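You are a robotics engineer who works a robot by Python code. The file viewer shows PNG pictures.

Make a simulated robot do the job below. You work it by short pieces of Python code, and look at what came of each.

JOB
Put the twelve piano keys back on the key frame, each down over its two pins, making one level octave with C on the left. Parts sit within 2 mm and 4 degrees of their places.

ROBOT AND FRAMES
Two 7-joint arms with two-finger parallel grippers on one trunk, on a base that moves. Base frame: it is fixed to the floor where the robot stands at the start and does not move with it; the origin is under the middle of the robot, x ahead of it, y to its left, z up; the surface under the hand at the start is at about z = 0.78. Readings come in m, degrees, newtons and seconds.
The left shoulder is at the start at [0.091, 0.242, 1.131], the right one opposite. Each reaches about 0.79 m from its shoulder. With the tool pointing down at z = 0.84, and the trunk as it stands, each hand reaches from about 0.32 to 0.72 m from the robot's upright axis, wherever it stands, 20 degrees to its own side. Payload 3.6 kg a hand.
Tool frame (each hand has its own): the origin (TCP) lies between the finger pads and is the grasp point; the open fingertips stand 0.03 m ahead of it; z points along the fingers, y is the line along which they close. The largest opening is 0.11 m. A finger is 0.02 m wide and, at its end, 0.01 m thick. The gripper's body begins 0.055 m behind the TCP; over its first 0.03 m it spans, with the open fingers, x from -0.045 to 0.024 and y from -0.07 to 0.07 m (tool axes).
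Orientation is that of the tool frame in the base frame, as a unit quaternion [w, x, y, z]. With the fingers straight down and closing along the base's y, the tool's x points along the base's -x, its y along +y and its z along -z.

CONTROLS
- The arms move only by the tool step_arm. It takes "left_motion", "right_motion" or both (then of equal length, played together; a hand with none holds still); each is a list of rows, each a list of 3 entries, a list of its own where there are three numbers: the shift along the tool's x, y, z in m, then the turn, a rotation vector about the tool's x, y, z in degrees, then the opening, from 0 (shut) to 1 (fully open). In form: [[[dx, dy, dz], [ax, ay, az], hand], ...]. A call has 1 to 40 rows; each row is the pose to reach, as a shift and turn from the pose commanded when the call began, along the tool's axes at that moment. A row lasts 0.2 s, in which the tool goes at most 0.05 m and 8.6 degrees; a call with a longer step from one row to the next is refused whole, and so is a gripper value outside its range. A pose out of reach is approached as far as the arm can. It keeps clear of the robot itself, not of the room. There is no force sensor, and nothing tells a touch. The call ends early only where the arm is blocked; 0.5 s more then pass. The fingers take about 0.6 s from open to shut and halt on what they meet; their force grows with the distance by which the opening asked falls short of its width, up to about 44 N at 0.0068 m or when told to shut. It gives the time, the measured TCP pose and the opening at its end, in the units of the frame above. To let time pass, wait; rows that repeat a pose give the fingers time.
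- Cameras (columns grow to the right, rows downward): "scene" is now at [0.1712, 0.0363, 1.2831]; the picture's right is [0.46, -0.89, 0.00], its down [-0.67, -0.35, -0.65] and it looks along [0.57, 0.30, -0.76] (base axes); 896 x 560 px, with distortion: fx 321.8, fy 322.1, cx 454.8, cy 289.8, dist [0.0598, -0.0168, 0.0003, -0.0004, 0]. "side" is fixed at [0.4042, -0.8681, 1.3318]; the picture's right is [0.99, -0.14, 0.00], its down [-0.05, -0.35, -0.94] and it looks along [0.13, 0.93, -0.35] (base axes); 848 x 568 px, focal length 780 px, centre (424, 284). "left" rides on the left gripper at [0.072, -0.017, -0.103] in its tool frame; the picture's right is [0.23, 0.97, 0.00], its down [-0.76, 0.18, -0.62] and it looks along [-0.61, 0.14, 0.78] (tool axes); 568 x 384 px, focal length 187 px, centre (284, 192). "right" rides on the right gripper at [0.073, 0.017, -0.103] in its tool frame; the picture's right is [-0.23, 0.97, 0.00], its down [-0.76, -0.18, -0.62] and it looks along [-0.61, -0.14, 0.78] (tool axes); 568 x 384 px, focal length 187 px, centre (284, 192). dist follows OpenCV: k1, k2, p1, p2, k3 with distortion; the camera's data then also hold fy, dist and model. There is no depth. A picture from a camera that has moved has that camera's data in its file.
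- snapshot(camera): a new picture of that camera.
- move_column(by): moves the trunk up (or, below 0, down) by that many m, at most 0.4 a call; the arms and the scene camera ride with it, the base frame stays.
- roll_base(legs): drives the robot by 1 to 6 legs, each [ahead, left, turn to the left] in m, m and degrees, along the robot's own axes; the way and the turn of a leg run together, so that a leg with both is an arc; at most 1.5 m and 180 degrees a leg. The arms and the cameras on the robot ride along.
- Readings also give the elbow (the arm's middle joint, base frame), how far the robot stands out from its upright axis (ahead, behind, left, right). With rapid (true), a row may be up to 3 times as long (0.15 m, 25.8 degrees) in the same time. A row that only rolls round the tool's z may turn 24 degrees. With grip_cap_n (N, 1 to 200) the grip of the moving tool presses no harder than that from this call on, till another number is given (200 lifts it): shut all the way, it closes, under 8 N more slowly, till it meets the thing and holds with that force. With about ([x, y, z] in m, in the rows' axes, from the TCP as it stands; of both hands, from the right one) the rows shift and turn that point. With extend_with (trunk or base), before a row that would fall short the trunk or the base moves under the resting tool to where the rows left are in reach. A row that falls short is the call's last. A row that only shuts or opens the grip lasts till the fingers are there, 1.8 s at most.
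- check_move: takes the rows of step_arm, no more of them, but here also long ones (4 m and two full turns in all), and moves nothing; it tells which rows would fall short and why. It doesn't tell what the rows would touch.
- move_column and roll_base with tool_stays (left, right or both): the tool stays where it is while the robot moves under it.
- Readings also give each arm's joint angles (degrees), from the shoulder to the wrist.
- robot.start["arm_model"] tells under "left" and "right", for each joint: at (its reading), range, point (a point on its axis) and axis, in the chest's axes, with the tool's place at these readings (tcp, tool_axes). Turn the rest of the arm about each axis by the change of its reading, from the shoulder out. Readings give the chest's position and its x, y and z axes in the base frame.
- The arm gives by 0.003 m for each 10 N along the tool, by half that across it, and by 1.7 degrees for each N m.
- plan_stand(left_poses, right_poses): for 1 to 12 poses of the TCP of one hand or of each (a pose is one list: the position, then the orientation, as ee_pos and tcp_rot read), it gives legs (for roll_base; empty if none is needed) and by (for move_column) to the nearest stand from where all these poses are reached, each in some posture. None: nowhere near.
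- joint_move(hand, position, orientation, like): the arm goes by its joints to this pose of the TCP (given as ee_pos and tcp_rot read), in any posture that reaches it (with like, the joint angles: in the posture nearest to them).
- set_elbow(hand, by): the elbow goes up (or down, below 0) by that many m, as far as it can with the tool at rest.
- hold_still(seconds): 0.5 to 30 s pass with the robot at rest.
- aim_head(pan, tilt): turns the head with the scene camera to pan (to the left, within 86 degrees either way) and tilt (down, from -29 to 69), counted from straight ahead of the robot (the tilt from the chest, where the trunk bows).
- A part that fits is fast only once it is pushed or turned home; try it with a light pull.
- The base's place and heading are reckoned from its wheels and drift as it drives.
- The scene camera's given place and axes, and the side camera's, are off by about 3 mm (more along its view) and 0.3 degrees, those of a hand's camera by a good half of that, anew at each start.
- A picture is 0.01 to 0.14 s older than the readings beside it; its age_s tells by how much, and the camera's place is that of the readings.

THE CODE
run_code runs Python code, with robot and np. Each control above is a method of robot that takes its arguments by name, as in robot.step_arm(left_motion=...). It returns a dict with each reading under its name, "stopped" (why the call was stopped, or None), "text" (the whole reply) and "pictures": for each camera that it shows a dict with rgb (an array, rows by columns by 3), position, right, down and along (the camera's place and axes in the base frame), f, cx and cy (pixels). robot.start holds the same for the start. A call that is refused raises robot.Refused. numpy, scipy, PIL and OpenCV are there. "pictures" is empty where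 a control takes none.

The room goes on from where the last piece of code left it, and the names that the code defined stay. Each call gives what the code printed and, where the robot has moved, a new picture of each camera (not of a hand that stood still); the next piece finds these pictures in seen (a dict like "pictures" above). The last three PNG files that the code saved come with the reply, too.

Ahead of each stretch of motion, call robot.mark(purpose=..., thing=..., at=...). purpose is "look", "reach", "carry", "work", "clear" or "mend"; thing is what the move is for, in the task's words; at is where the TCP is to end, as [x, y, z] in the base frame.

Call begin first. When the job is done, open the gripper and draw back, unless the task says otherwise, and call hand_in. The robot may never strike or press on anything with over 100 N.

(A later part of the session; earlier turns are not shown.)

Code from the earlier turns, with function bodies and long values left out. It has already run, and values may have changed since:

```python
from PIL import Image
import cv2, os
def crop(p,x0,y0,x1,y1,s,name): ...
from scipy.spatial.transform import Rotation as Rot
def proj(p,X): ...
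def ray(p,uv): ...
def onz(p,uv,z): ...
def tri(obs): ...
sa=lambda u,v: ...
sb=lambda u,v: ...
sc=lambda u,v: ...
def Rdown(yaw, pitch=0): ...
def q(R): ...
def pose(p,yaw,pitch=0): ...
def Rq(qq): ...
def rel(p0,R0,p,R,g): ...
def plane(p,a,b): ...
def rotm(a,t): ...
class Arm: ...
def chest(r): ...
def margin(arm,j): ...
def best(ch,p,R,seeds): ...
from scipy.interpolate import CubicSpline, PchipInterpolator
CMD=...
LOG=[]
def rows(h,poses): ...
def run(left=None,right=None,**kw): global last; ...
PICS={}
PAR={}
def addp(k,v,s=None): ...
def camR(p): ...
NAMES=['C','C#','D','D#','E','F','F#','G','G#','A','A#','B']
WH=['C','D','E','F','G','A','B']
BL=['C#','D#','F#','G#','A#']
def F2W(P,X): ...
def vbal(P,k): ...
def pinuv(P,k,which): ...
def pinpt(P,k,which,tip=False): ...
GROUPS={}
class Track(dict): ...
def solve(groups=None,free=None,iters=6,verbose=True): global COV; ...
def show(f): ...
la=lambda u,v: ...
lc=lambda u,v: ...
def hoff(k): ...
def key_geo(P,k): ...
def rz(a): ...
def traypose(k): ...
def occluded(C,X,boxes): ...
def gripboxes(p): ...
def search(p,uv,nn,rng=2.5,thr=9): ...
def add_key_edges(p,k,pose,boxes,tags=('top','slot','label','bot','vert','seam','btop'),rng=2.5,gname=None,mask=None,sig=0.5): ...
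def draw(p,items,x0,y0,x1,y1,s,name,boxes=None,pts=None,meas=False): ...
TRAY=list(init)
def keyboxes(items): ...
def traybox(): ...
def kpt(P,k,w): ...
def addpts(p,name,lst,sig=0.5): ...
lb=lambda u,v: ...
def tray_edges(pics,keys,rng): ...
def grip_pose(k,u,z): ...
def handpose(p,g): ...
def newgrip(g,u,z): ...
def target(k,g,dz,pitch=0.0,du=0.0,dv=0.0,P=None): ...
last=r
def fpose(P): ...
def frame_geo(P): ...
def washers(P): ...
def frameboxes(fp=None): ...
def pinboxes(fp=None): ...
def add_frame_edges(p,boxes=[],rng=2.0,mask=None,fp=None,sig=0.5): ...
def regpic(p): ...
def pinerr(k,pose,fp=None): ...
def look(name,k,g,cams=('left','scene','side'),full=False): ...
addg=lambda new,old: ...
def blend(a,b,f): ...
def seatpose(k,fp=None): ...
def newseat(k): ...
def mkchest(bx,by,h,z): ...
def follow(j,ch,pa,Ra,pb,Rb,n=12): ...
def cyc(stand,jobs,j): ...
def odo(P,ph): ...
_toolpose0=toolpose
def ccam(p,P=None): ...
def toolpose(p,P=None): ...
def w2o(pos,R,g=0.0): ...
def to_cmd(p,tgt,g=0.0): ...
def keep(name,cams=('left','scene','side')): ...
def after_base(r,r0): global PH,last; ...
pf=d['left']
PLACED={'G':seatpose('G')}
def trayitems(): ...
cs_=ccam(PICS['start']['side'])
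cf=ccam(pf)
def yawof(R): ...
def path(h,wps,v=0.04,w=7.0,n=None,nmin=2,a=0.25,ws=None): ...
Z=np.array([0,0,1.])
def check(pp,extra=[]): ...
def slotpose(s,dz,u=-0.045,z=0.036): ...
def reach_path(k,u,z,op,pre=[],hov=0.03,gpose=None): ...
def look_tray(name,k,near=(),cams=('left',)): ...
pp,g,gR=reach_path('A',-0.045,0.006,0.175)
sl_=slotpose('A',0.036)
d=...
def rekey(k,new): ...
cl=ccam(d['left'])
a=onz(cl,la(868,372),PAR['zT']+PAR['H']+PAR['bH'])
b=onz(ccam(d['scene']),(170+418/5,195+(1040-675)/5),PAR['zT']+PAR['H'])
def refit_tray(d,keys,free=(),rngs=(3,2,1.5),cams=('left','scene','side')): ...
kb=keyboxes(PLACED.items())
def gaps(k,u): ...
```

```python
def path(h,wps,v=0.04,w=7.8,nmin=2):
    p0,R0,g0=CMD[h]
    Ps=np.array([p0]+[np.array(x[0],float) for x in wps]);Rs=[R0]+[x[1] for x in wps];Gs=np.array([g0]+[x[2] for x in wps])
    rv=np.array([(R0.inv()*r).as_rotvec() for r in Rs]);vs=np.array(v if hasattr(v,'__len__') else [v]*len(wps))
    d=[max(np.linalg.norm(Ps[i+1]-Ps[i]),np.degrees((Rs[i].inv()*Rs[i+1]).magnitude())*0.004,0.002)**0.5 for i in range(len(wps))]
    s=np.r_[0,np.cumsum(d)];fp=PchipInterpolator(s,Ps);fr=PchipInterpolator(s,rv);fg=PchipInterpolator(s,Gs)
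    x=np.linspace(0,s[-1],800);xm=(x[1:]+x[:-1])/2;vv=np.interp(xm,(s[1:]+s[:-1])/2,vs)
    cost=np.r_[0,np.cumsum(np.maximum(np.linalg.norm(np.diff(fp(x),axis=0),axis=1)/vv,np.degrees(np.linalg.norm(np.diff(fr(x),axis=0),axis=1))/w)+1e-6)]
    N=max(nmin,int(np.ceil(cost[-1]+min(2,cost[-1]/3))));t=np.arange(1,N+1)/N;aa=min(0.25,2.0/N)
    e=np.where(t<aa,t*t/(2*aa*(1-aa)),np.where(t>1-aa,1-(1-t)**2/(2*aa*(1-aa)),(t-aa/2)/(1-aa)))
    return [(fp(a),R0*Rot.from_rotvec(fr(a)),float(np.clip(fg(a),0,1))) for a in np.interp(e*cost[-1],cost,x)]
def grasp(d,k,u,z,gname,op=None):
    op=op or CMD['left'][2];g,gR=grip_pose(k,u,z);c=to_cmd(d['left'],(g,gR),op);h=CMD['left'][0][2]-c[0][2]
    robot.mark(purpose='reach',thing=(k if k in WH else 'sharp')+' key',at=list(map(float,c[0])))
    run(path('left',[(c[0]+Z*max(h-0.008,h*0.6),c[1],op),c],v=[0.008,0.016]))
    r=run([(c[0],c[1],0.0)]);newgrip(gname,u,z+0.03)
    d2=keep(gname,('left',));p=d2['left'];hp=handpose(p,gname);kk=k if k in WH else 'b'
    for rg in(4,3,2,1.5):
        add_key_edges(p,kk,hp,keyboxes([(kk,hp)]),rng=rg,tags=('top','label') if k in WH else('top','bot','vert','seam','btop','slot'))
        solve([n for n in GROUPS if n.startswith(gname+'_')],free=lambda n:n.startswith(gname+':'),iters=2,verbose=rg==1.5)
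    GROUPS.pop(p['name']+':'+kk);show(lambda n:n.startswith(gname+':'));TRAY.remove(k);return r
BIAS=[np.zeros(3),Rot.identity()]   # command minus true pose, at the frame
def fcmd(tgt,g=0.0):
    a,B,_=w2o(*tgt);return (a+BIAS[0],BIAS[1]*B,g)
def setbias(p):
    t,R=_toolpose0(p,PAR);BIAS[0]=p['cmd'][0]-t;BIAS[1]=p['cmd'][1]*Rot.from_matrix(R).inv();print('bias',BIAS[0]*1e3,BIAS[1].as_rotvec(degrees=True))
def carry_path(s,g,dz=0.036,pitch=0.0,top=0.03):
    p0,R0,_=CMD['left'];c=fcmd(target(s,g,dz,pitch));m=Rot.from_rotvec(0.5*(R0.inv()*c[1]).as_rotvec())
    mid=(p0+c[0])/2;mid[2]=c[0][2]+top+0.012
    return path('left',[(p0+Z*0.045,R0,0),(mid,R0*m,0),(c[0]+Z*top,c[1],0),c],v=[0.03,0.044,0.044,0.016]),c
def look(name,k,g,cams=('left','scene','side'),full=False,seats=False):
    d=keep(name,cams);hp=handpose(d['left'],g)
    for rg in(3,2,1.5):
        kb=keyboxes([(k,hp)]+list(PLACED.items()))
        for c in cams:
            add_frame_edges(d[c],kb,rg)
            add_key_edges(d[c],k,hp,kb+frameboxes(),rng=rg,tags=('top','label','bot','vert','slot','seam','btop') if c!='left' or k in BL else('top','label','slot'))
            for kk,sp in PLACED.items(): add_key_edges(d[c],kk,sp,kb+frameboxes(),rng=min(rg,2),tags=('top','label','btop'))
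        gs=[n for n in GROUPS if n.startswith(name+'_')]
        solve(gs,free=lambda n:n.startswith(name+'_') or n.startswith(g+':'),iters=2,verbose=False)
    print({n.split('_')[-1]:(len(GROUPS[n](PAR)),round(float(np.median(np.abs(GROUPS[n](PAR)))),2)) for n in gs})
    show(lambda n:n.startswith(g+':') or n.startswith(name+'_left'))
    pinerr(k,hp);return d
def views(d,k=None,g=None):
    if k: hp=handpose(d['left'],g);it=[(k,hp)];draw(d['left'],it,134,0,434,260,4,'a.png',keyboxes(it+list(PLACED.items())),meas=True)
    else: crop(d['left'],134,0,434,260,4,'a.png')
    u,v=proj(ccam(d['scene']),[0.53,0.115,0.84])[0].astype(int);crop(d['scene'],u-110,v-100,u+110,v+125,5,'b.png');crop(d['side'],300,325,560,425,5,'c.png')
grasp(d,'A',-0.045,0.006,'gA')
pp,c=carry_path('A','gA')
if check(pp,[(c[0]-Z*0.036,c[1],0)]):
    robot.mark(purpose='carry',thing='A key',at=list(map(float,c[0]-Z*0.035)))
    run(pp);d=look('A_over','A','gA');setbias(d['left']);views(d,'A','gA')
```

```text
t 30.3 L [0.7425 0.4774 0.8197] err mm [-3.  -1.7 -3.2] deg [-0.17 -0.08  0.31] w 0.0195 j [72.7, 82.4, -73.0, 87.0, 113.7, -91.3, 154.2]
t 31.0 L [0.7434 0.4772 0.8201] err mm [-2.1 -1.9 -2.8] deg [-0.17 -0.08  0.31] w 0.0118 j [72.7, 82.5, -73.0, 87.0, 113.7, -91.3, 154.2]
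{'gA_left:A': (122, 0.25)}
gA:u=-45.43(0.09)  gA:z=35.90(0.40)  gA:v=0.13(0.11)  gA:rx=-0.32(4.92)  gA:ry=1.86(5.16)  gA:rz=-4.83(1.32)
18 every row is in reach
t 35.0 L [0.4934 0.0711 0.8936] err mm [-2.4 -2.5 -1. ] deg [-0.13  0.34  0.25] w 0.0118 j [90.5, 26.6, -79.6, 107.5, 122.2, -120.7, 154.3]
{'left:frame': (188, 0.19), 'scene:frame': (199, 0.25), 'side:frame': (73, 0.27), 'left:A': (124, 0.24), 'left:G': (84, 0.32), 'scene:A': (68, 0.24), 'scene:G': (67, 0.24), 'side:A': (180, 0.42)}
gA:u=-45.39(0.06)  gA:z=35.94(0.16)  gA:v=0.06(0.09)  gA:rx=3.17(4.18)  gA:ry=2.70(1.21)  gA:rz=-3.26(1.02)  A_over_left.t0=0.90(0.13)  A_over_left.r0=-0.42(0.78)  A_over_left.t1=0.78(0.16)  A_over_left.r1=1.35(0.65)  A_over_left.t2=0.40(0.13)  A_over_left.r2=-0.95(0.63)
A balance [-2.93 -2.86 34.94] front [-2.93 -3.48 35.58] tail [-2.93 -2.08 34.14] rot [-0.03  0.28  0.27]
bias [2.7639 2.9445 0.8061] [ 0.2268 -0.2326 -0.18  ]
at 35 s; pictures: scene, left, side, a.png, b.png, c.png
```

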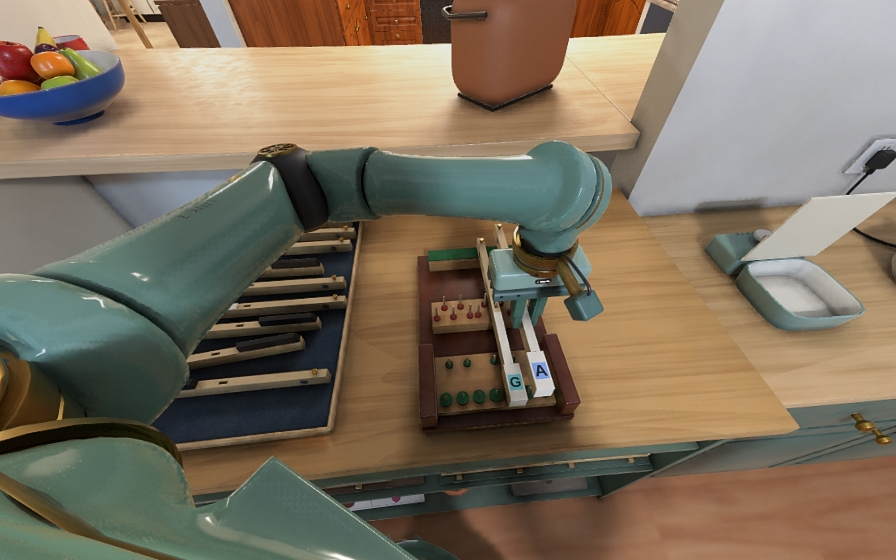

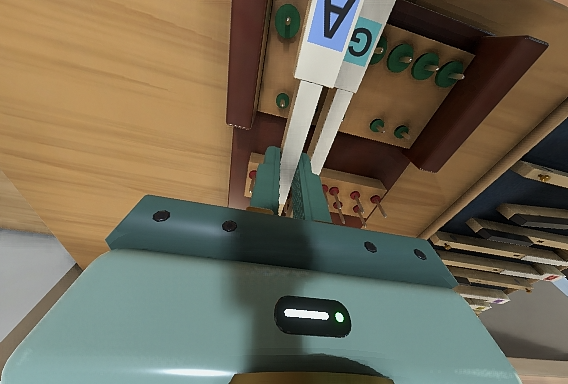

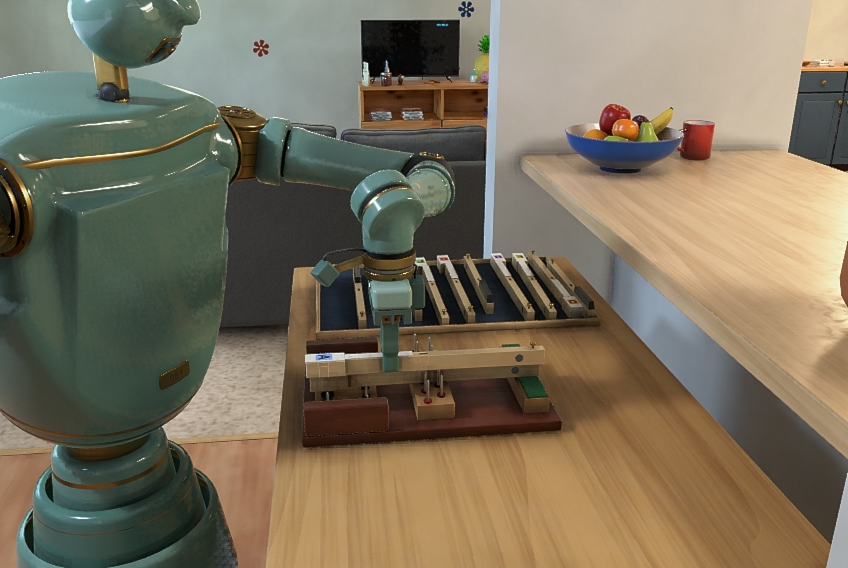

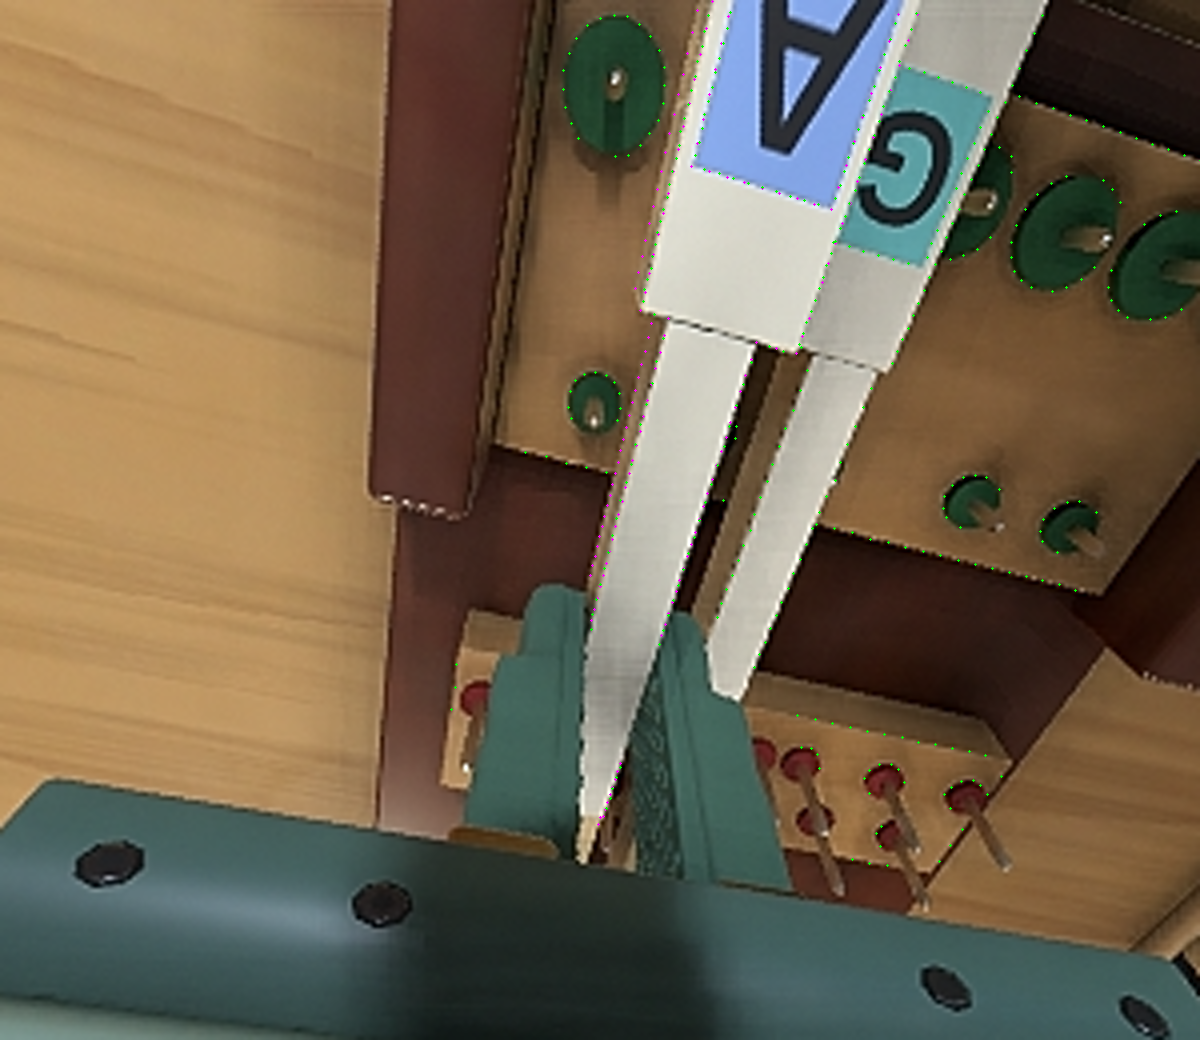

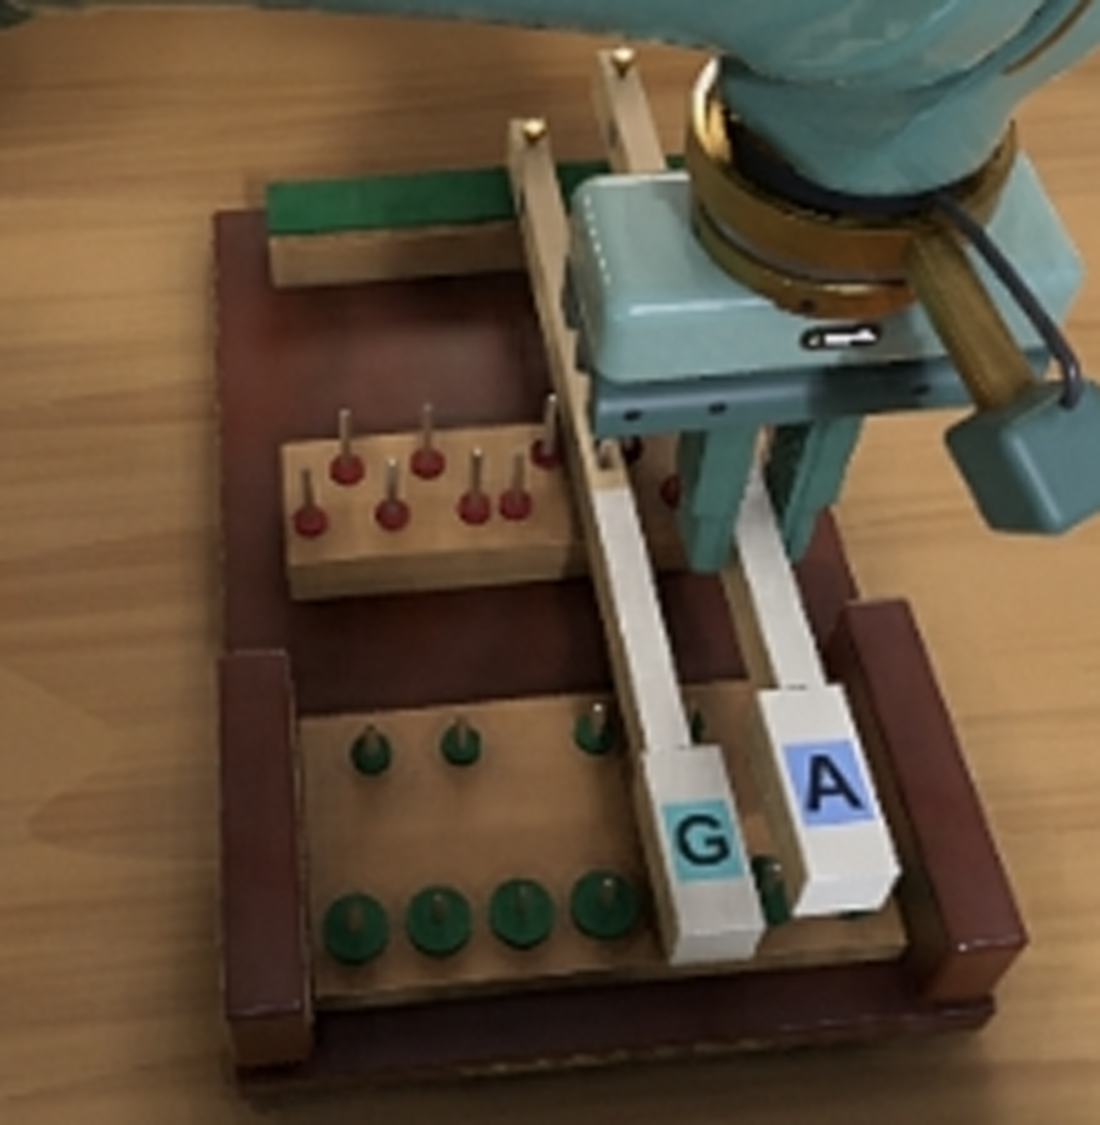

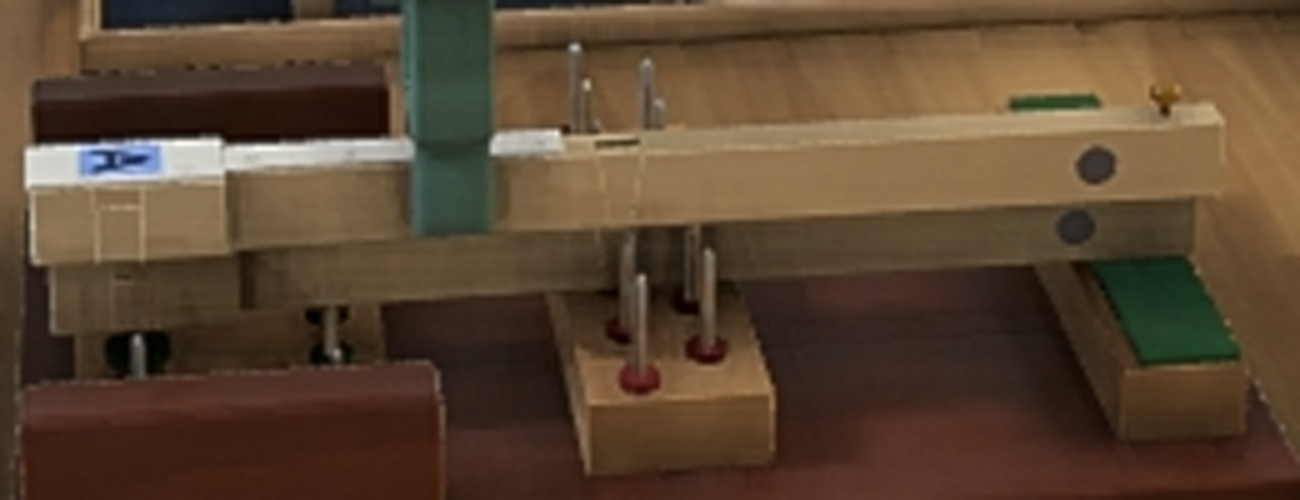

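```python
c1=to_cmd(d['left'],target('A','gA',0.032))
run(path('left',[c1],v=0.005));d=look('A_tip','A','gA');setbias(d['left'])
```

```text
t 35.7 L [0.4967 0.0757 0.8895] err mm [-1.9 -0.9 -1.9] deg [-0.28  0.16  0.63] w 0.0118 j [90.1, 27.4, -79.6, 108.0, 121.4, -120.6, 153.9]
{'left:frame': (187, 0.21), 'scene:frame': (192, 0.24), 'side:frame': (72, 0.3), 'left:A': (132, 0.3), 'left:G': (81, 0.34), 'scene:A': (72, 0.21), 'scene:G': (66, 0.3), 'side:A': (178, 0.38)}
gA:u=-45.37(0.06)  gA:z=35.84(0.15)  gA:v=0.05(0.09)  gA:rx=1.05(4.16)  gA:ry=1.51(1.21)  gA:rz=-3.58(0.93)  A_tip_left.t0=0.66(0.13)  A_tip_left.r0=-0.12(0.80)  A_tip_left.t1=1.03(0.16)  A_tip_left.r1=1.34(0.65)  A_tip_left.t2=0.77(0.13)  A_tip_left.r2=0.02(0.62)
A balance [ 0.79  0.98 32.45] front [ 0.79  0.23 32.16] tail [ 0.79  1.92 32.81] rot [-0.16 -0.13  0.32]
bias [2.0108 2.1183 0.5498] [ 0.2621 -0.177  -0.5215]
at 36 s; pictures: scene, left, side
```

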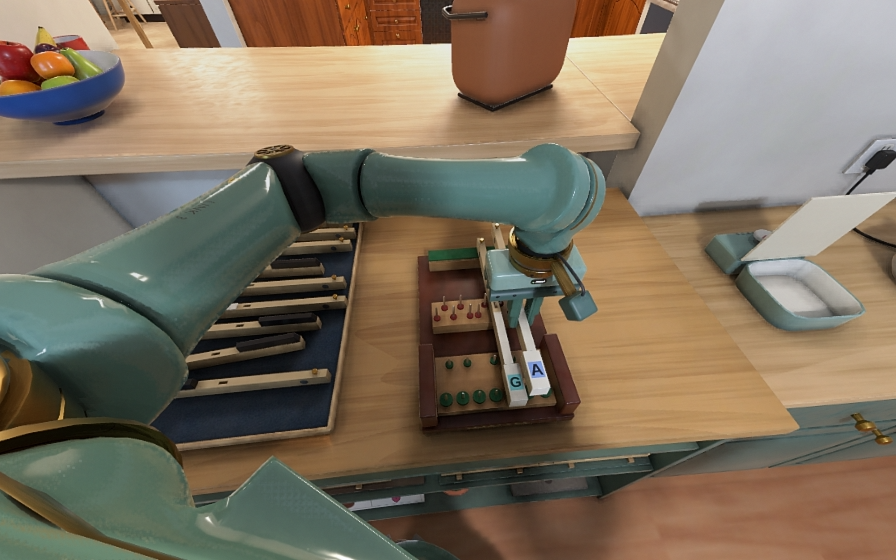

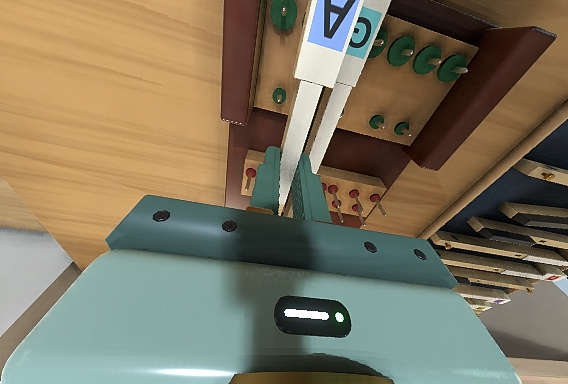

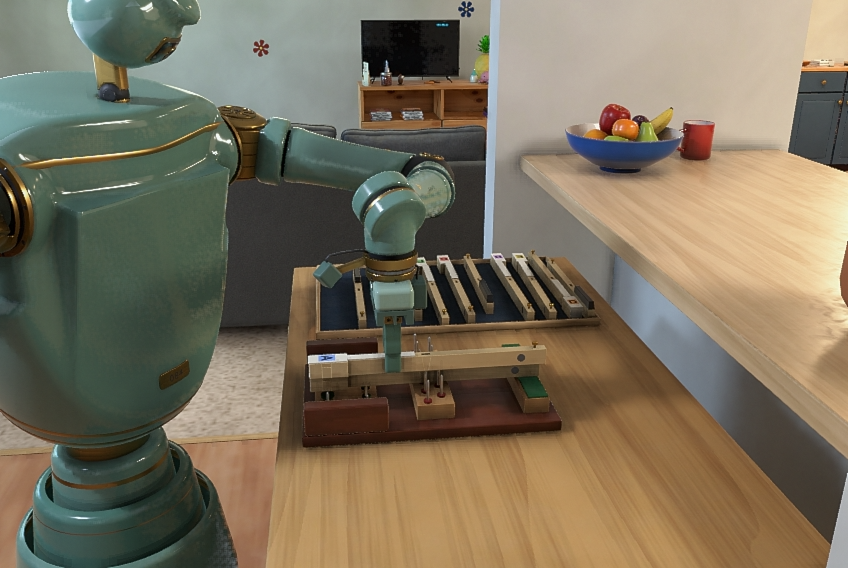

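```python
d=look('A_tip2','A','gA')
for n in PICS:
    p=PICS[n].get('left')
    if p and 'cmd' in p:
        t,R=_toolpose0(p,PAR);print(f'{n:8s}',np.round((t-p['cmd'][0])*1e3,2),np.round((Rot.from_matrix(R)*p['cmd'][1].inv()).as_rotvec(degrees=True),2))
for l in LOG[-4:]: print(l['robot x, y, heading'],l['chest position'],l['left_joint angles'])
```

```text
{'left:frame': (187, 0.21), 'scene:frame': (192, 0.24), 'side:frame': (72, 0.32), 'left:A': (132, 0.28), 'left:G': (81, 0.34), 'scene:A': (72, 0.22), 'scene:G': (66, 0.3), 'side:A': (178, 0.37)}
gA:u=-45.37(0.06)  gA:z=35.84(0.15)  gA:v=0.05(0.09)  gA:rx=1.08(4.16)  gA:ry=1.54(1.21)  gA:rz=-3.57(0.93)  A_tip2_left.t0=0.66(0.13)  A_tip2_left.r0=-0.12(0.80)  A_tip2_left.t1=1.04(0.16)  A_tip2_left.r1=1.34(0.65)  A_tip2_left.t2=0.77(0.13)  A_tip2_left.r2=0.03(0.62)
A balance [ 0.8   0.99 32.45] front [ 0.8   0.23 32.16] tail [ 0.8   1.92 32.8 ] rot [-0.15 -0.12  0.33]
G_down   [-0.46  0.22  0.19] [-0.04  0.25  0.29]
G_grip   [-0.18  0.33  0.69] [-0.03  0.23  0.28]
G_over   [ 0.04  0.59 -1.51] [-0.03  0.33 -0.14]
G_tip    [ 0.26  0.74 -0.74] [ 0.21  0.33 -0.23]
G_mid    [0.01 0.78 0.3 ] [-0.    0.15  0.08]
G_seat   [-0.64  0.77 -0.09] [-0.05  0.07  0.27]
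G_done   [-1.18  0.8  -0.47] [-0.16 -0.01 -0.02]
far      [-2.01 -2.66 -0.72] [-0.01  0.13  0.16]
A_pre    [-3.43 -1.75 -2.23] [-0.08  0.16 -0.02]
gA       [-3.52 -0.95 -3.6 ] [-0.06 -0.1   0.41]
A_over   [-2.76 -2.94 -0.81] [-0.23  0.23  0.18]
A_tip    [-2.01 -2.12 -0.55] [-0.26  0.18  0.52]
A_tip2   [-2.01 -2.12 -0.55] [-0.26  0.18  0.52]
[0.0638, 0.2697, -34.1] [0.129, 0.2231, 1.11] [72.7, 82.4, -73.0, 87.0, 113.7, -91.3, 154.2]
[0.0638, 0.2697, -34.1] [0.129, 0.223, 1.11] [72.7, 82.5, -73.0, 87.0, 113.7, -91.3, 154.2]
[0.0638, 0.2697, -34.1] [0.1281, 0.223, 1.1096] [90.5, 26.6, -79.6, 107.5, 122.2, -120.7, 154.3]
[0.0638, 0.2697, -34.1] [0.1282, 0.2231, 1.1096] [90.1, 27.4, -79.6, 108.0, 121.4, -120.6, 153.9]
at 36 s; pictures: none, as the robot has not moved
```

```python
def mean_cmd(ps,tgt,ws=None,g=0.0):
    cs=[to_cmd(p,tgt,g) for p in ps];ws=np.array(ws or[1]*len(ps),float);ws/=ws.sum()
    return (sum(w*c[0] for w,c in zip(ws,cs)),Rot.concatenate([c[1] for c in cs]).mean(weights=ws),g)
def descend(ps,s,g,dz,ws=None,pitch=0.0,v=0.008,first=0.0025,**kw):
    c=mean_cmd(ps,target(s,g,dz,pitch,**kw),ws);h=CMD['left'][0][2]-c[0][2]
    return run(path('left',[(c[0]+Z*(h-first),c[1],0),c],v=[0.003,v]))
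PA=[PICS['A_over']['left'],PICS['A_tip']['left']]
descend(PA,'A','gA',0.012,[0.4,0.6],first=0.0015);addg('gA2','gA');d=look('A_mid','A','gA2');views(d)
```

```text
t 37.1 L [0.496  0.073  0.8692] err mm [-2.2 -3.2 -1.9] deg [-0.3   0.17  0.24] w 0.0116 j [86.6, 26.9, -78.8, 107.3, 118.0, -120.6, 152.6]
{'left:frame': (188, 0.21), 'scene:frame': (185, 0.22), 'side:frame': (94, 0.35), 'left:A': (121, 0.27), 'left:G': (105, 0.38), 'scene:A': (62, 0.23), 'scene:G': (63, 0.26), 'side:A': (163, 0.38), 'side:G': (56, 0.45)}
gA2:u=-45.38(0.06)  gA2:z=35.76(0.15)  gA2:v=0.00(0.09)  gA2:rx=2.71(4.29)  gA2:ry=1.58(1.24)  gA2:rz=-3.21(1.07)  A_mid_left.t0=-0.37(0.10)  A_mid_left.r0=-0.10(0.76)  A_mid_left.t1=0.28(0.13)  A_mid_left.r1=0.51(0.61)  A_mid_left.t2=0.85(0.11)  A_mid_left.r2=-0.49(0.60)
A balance [ 0.55 -0.53 11.34] front [ 0.56 -0.23 11.34] tail [ 0.55 -0.89 11.33] rot [-0.07  0.   -0.13]
at 37 s; pictures: scene, left, side, a.png, b.png, c.png
```

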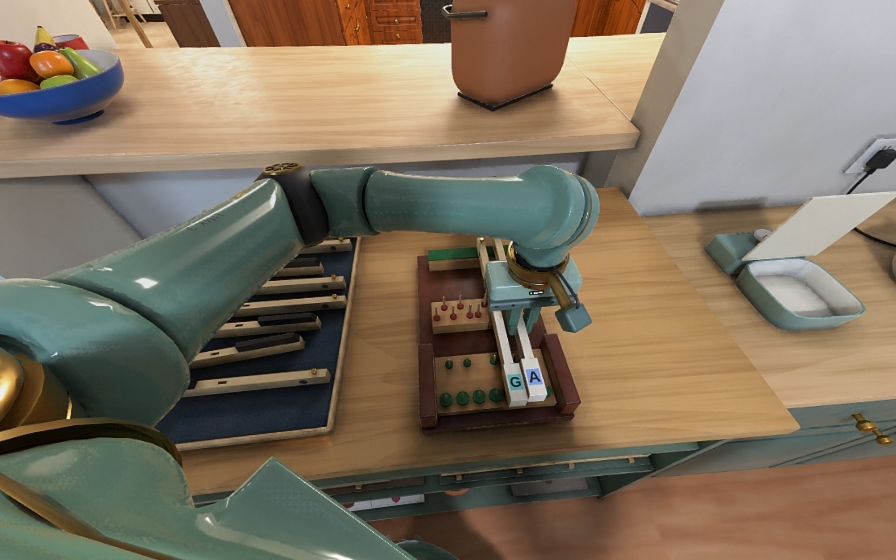

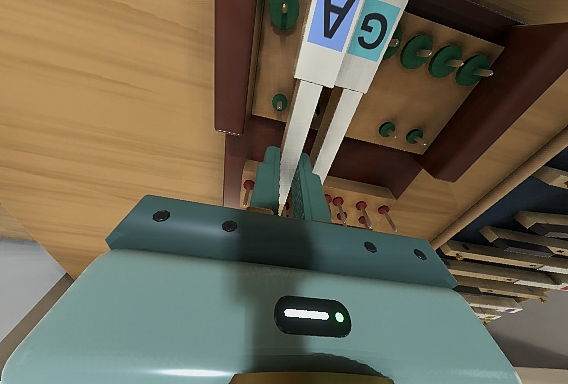

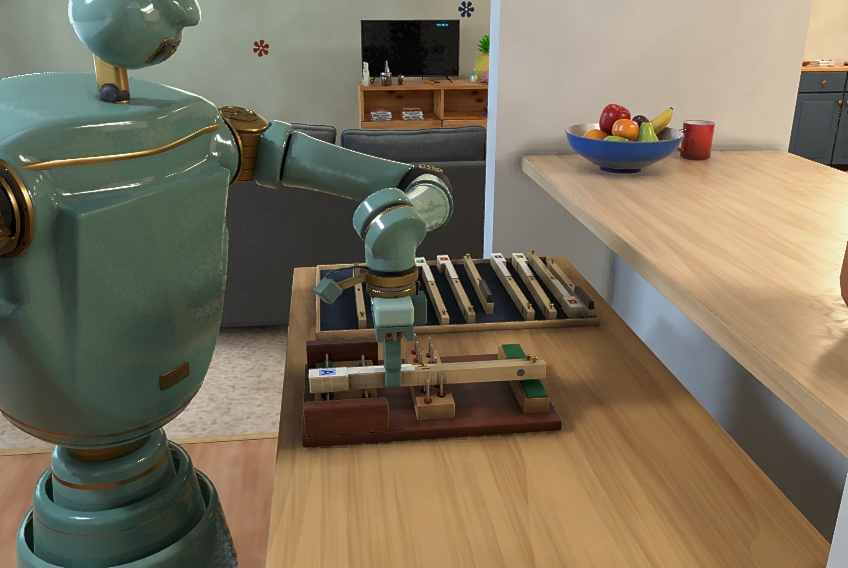

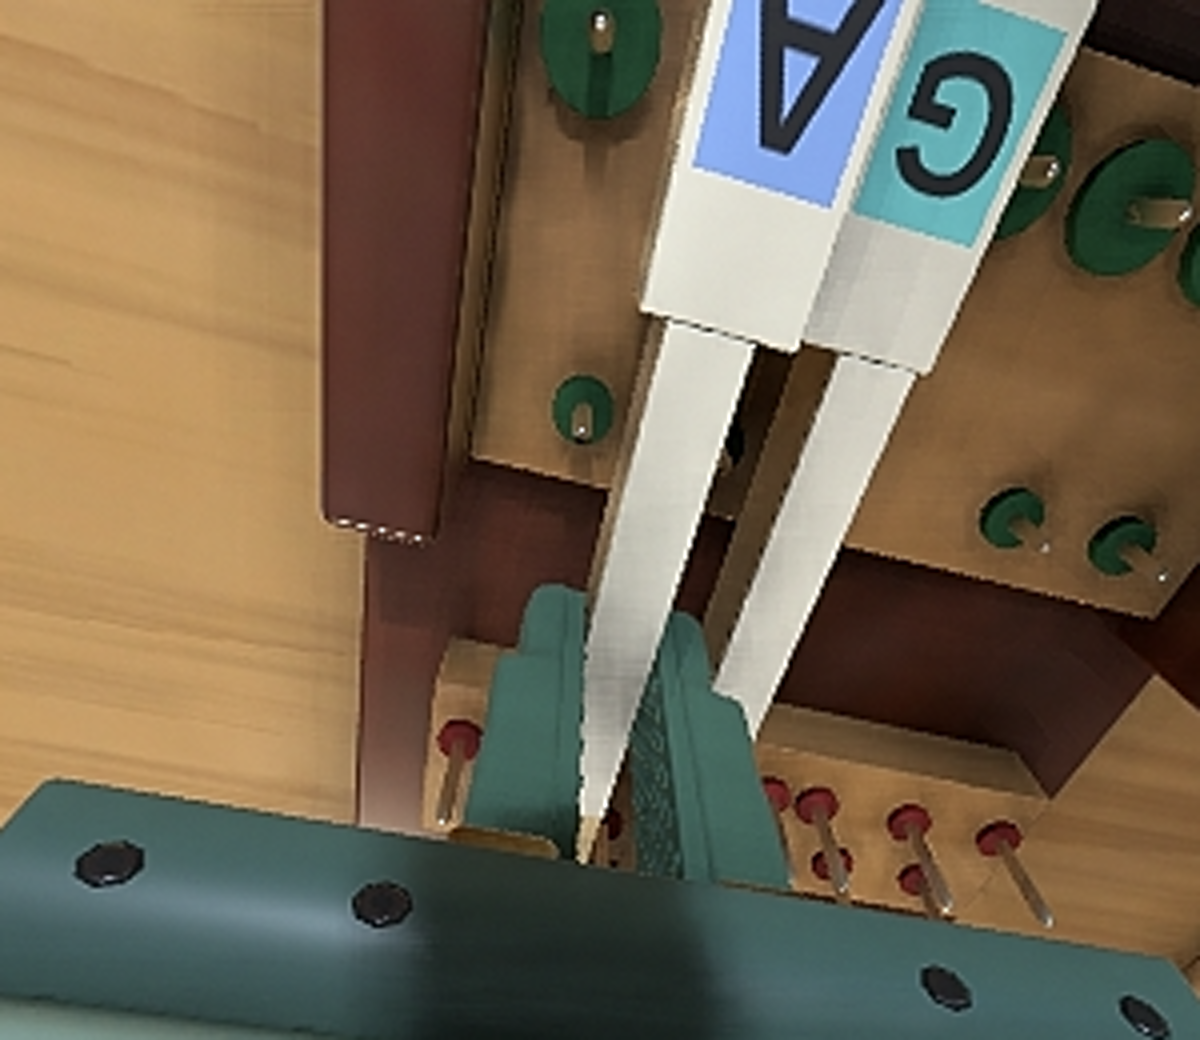

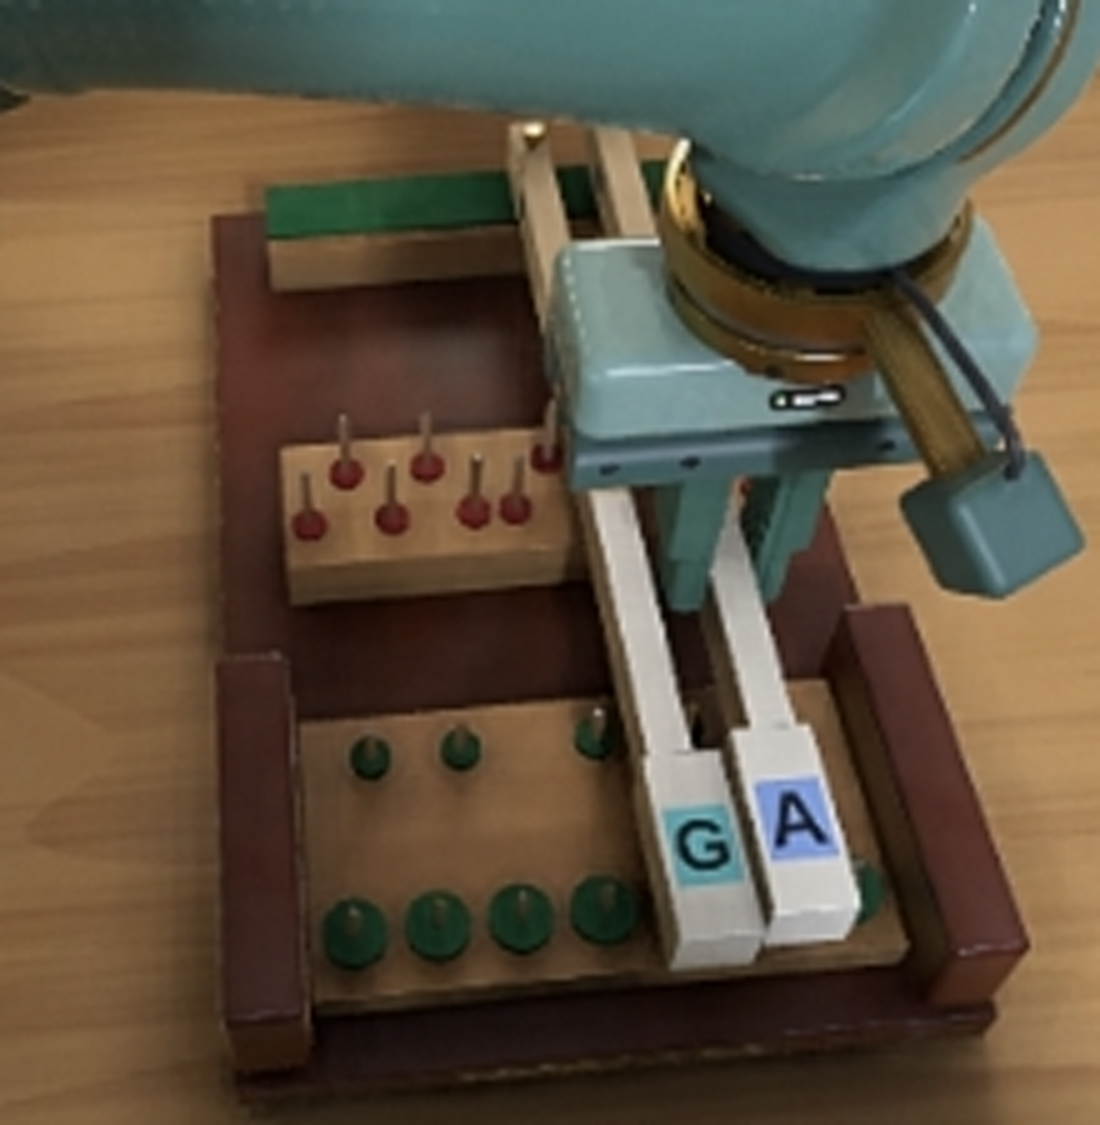

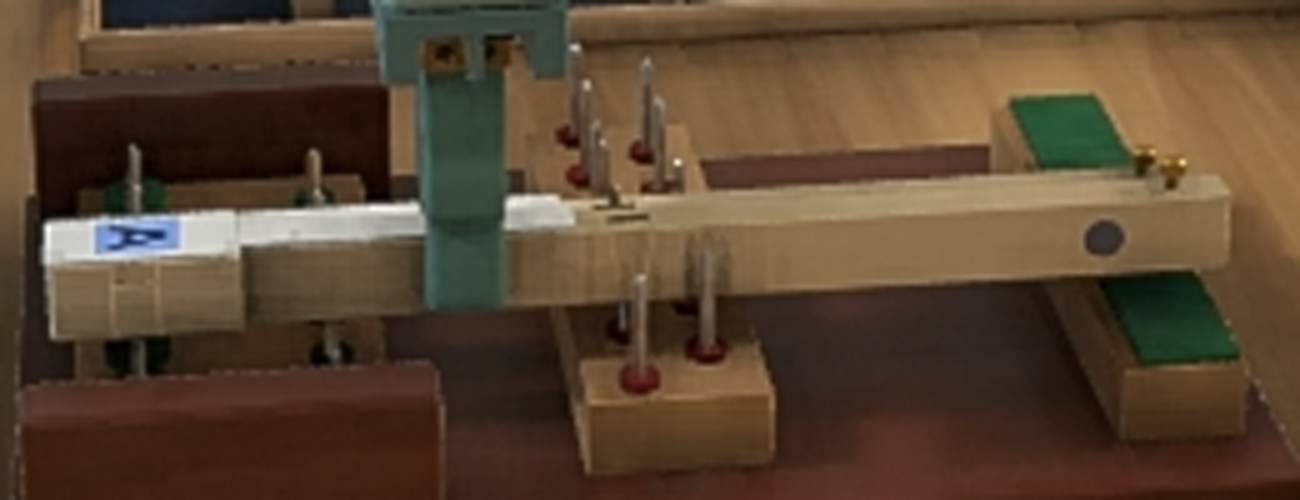

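```python
def seat(ps,s,g,ws=None,dz=0.001):
    c=mean_cmd(ps,target(s,g,dz),ws);run(path('left',[c],v=0.006));addg(g+'3',g)
    d=look(s+'_seat',s,g+'3');t,R=handpose(d['left'],g+'3')(PAR)
    ok=abs(t[2]-PAR['zB']-dz)<0.0018 and abs(PAR[g+'3:z']-PAR[g+':z'])<0.0008 and abs(PAR[g+'3:ry']-PAR[g+':ry'])<0.01
    print('seated',ok);return d,ok
def release(s,op=0.16):
    c=CMD['left'];robot.mark(purpose='clear',thing=s+' key',at=list(map(float,c[0]+Z*0.05)))
    run([(c[0],c[1],op)]);newseat(s);PLACED[s]=seatpose(s)
TB=[np.array([0.0033,0.0015,0.0025]),Rot.from_rotvec([0.05,0,-0.2],degrees=True)]
def tcmd(p,R,g):
    a,B,_=w2o(p,R);return (a+TB[0],TB[1]*B,g)
def reach(k,u,z,op,s,hov=0.03,rise=0.045,go=True):
    g,gR=grip_pose(k,u,z);p0,R0,g0=CMD['left'];c=tcmd(g+Z*hov,gR,op);m=Rot.from_rotvec(0.5*(R0.inv()*c[1]).as_rotvec())
    mid=(p0+c[0])/2;mid[2]=max(p0[2]+rise+0.012,c[0][2]+0.04)
    pp=path('left',[(p0+Z*rise,R0,g0),(mid,R0*m,op),(c[0]+Z*0.03,c[1],op),c],v=[0.028,0.044,0.044,0.018])
    sp_=slotpose(s,0.036)
    ok=check(pp,[tcmd(g,gR,0),tcmd(g+Z*0.08,gR,0),fcmd((sp_[0]+Z*0.03,sp_[1])),fcmd((sp_[0]-Z*0.036,sp_[1]))])
    if ok and go:
        robot.mark(purpose='reach',thing=(k if k in WH else 'sharp')+' key',at=list(map(float,c[0]-Z*hov)));run(pp)
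    return ok,pp
def check_seats(d,keys=None,cams=('scene','side')):
    name=d['left']['name'][:-5];keys=keys or list(PLACED)
    for rg in(2.5,1.5):
        kb=keyboxes(PLACED.items())
        for c in cams:
            add_frame_edges(d[c],kb,rg)
            for kk,sp in PLACED.items(): add_key_edges(d[c],kk,sp,kb+frameboxes(),rng=rg)
        solve([n for n in GROUPS if any(n.startswith(f'{name}_{c}:') for c in cams) and n.split(':')[1] in NAMES+['frame']],free=lambda n:n.startswith(name+'_scene') or n.split(':')[0] in['s'+k for k in keys],iters=2,verbose=False)
    for k in keys: pinerr(k,PLACED[k])
def pre(k):
    d=keep(k+'_pre');check_seats(d)
    refit_tray(d,[kk for kk in TRAY if abs(PAR[kk+':x']-PAR[k+':x'])<0.13],cams=('left',))
    t,R=toolpose(d['left']);tk,Rk=traypose(k)(PAR);print('tool in key axes',np.round((t-tk)@Rk*1e3,2),'rot',np.round(Rot.from_matrix(Rk.T@R@np.diag([-1,1,-1])).as_rotvec(degrees=True),2))
    views(d);draw(d['left'],trayitems(),134,0,434,260,4,'a.png',keyboxes(trayitems()));return d
PA.append(d['left'])
d,ok=seat(PA,'A','gA',[0.2,0.3,0.5])
if ok:
    release('A');ok,pp=reach('B',-0.045,0.006,0.2,'B')
    if ok: d=pre('B')
```

```text
t 38.0 L [0.4965 0.0738 0.8599] err mm [-1.4 -2.5 -0.6] deg [-0.38  0.17  0.17] w 0.0116 j [85.3, 27.0, -79.0, 107.2, 116.2, -119.8, 151.9]
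{'left:frame': (193, 0.2), 'scene:frame': (182, 0.21), 'side:frame': (76, 0.36), 'left:A': (123, 0.33), 'left:G': (133, 0.44), 'scene:A': (62, 0.44), 'scene:G': (56, 0.35), 'side:A': (174, 0.4), 'side:G': (103, 0.45)}
gA3:u=-45.37(0.06)  gA3:z=35.49(0.14)  gA3:v=0.02(0.09)  gA3:rx=1.34(4.27)  gA3:ry=0.77(1.22)  gA3:rz=-2.02(1.04)  A_seat_left.t0=-0.14(0.09)  A_seat_left.r0=-0.19(0.74)  A_seat_left.t1=0.85(0.12)  A_seat_left.r1=-0.75(0.58)  A_seat_left.t2=1.10(0.11)  A_seat_left.r2=1.09(0.57)
A balance [ 0.01 -0.37  2.3 ] front [ 0.01 -0.17  2.2 ] tail [ 0.01 -0.61  2.43] rot [-0.14 -0.04 -0.08]
seated True
t 38.5 L [0.4966 0.0735 0.8594] err mm [-1.3 -2.8 -1.1] deg [-0.15  0.17  0.17] w 0.0175 j [85.5, 26.6, -79.3, 106.7, 116.6, -120.1, 152.0]
20 every row is in reach
t 43.0 L [0.7738 0.5752 0.8502] err mm [-2.4 -0.1 -2.9] deg [-0.21  0.33  0.04] w 0.0217 j [53.2, 84.3, -46.6, 70.6, 118.9, -99.6, -41.6]
G balance [-0.12  0.21  0.76] front [-0.12  0.4   0.78] tail [-0.12 -0.02  0.75] rot [-0.29  0.   -0.08]
A balance [-0.27 -0.02  0.64] front [-0.27  0.23  0.63] tail [-0.27 -0.33  0.65] rot [ 0.02 -0.   -0.11]
{'B_pre_scene:frame': (214, 0.22), 'B_pre_scene:G': (151, 0.28), 'B_pre_scene:A': (141, 0.24), 'B_pre_left:C': (139, 0.25), 'B_pre_left:b4b': (155, 0.39), 'B_pre_left:B': (160, 0.26), 'B_pre_left:E': (164, 0.17), 'B_pre_left:D': (159, 0.16), 'B_pre_left:b5': (61, 0.19)}
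tool in key axes [-45.09  -0.73  65.99] rot [-0.27 -0.25 -0.14]
at 43 s; pictures: scene, left, side, b.png, c.png, a.png
```

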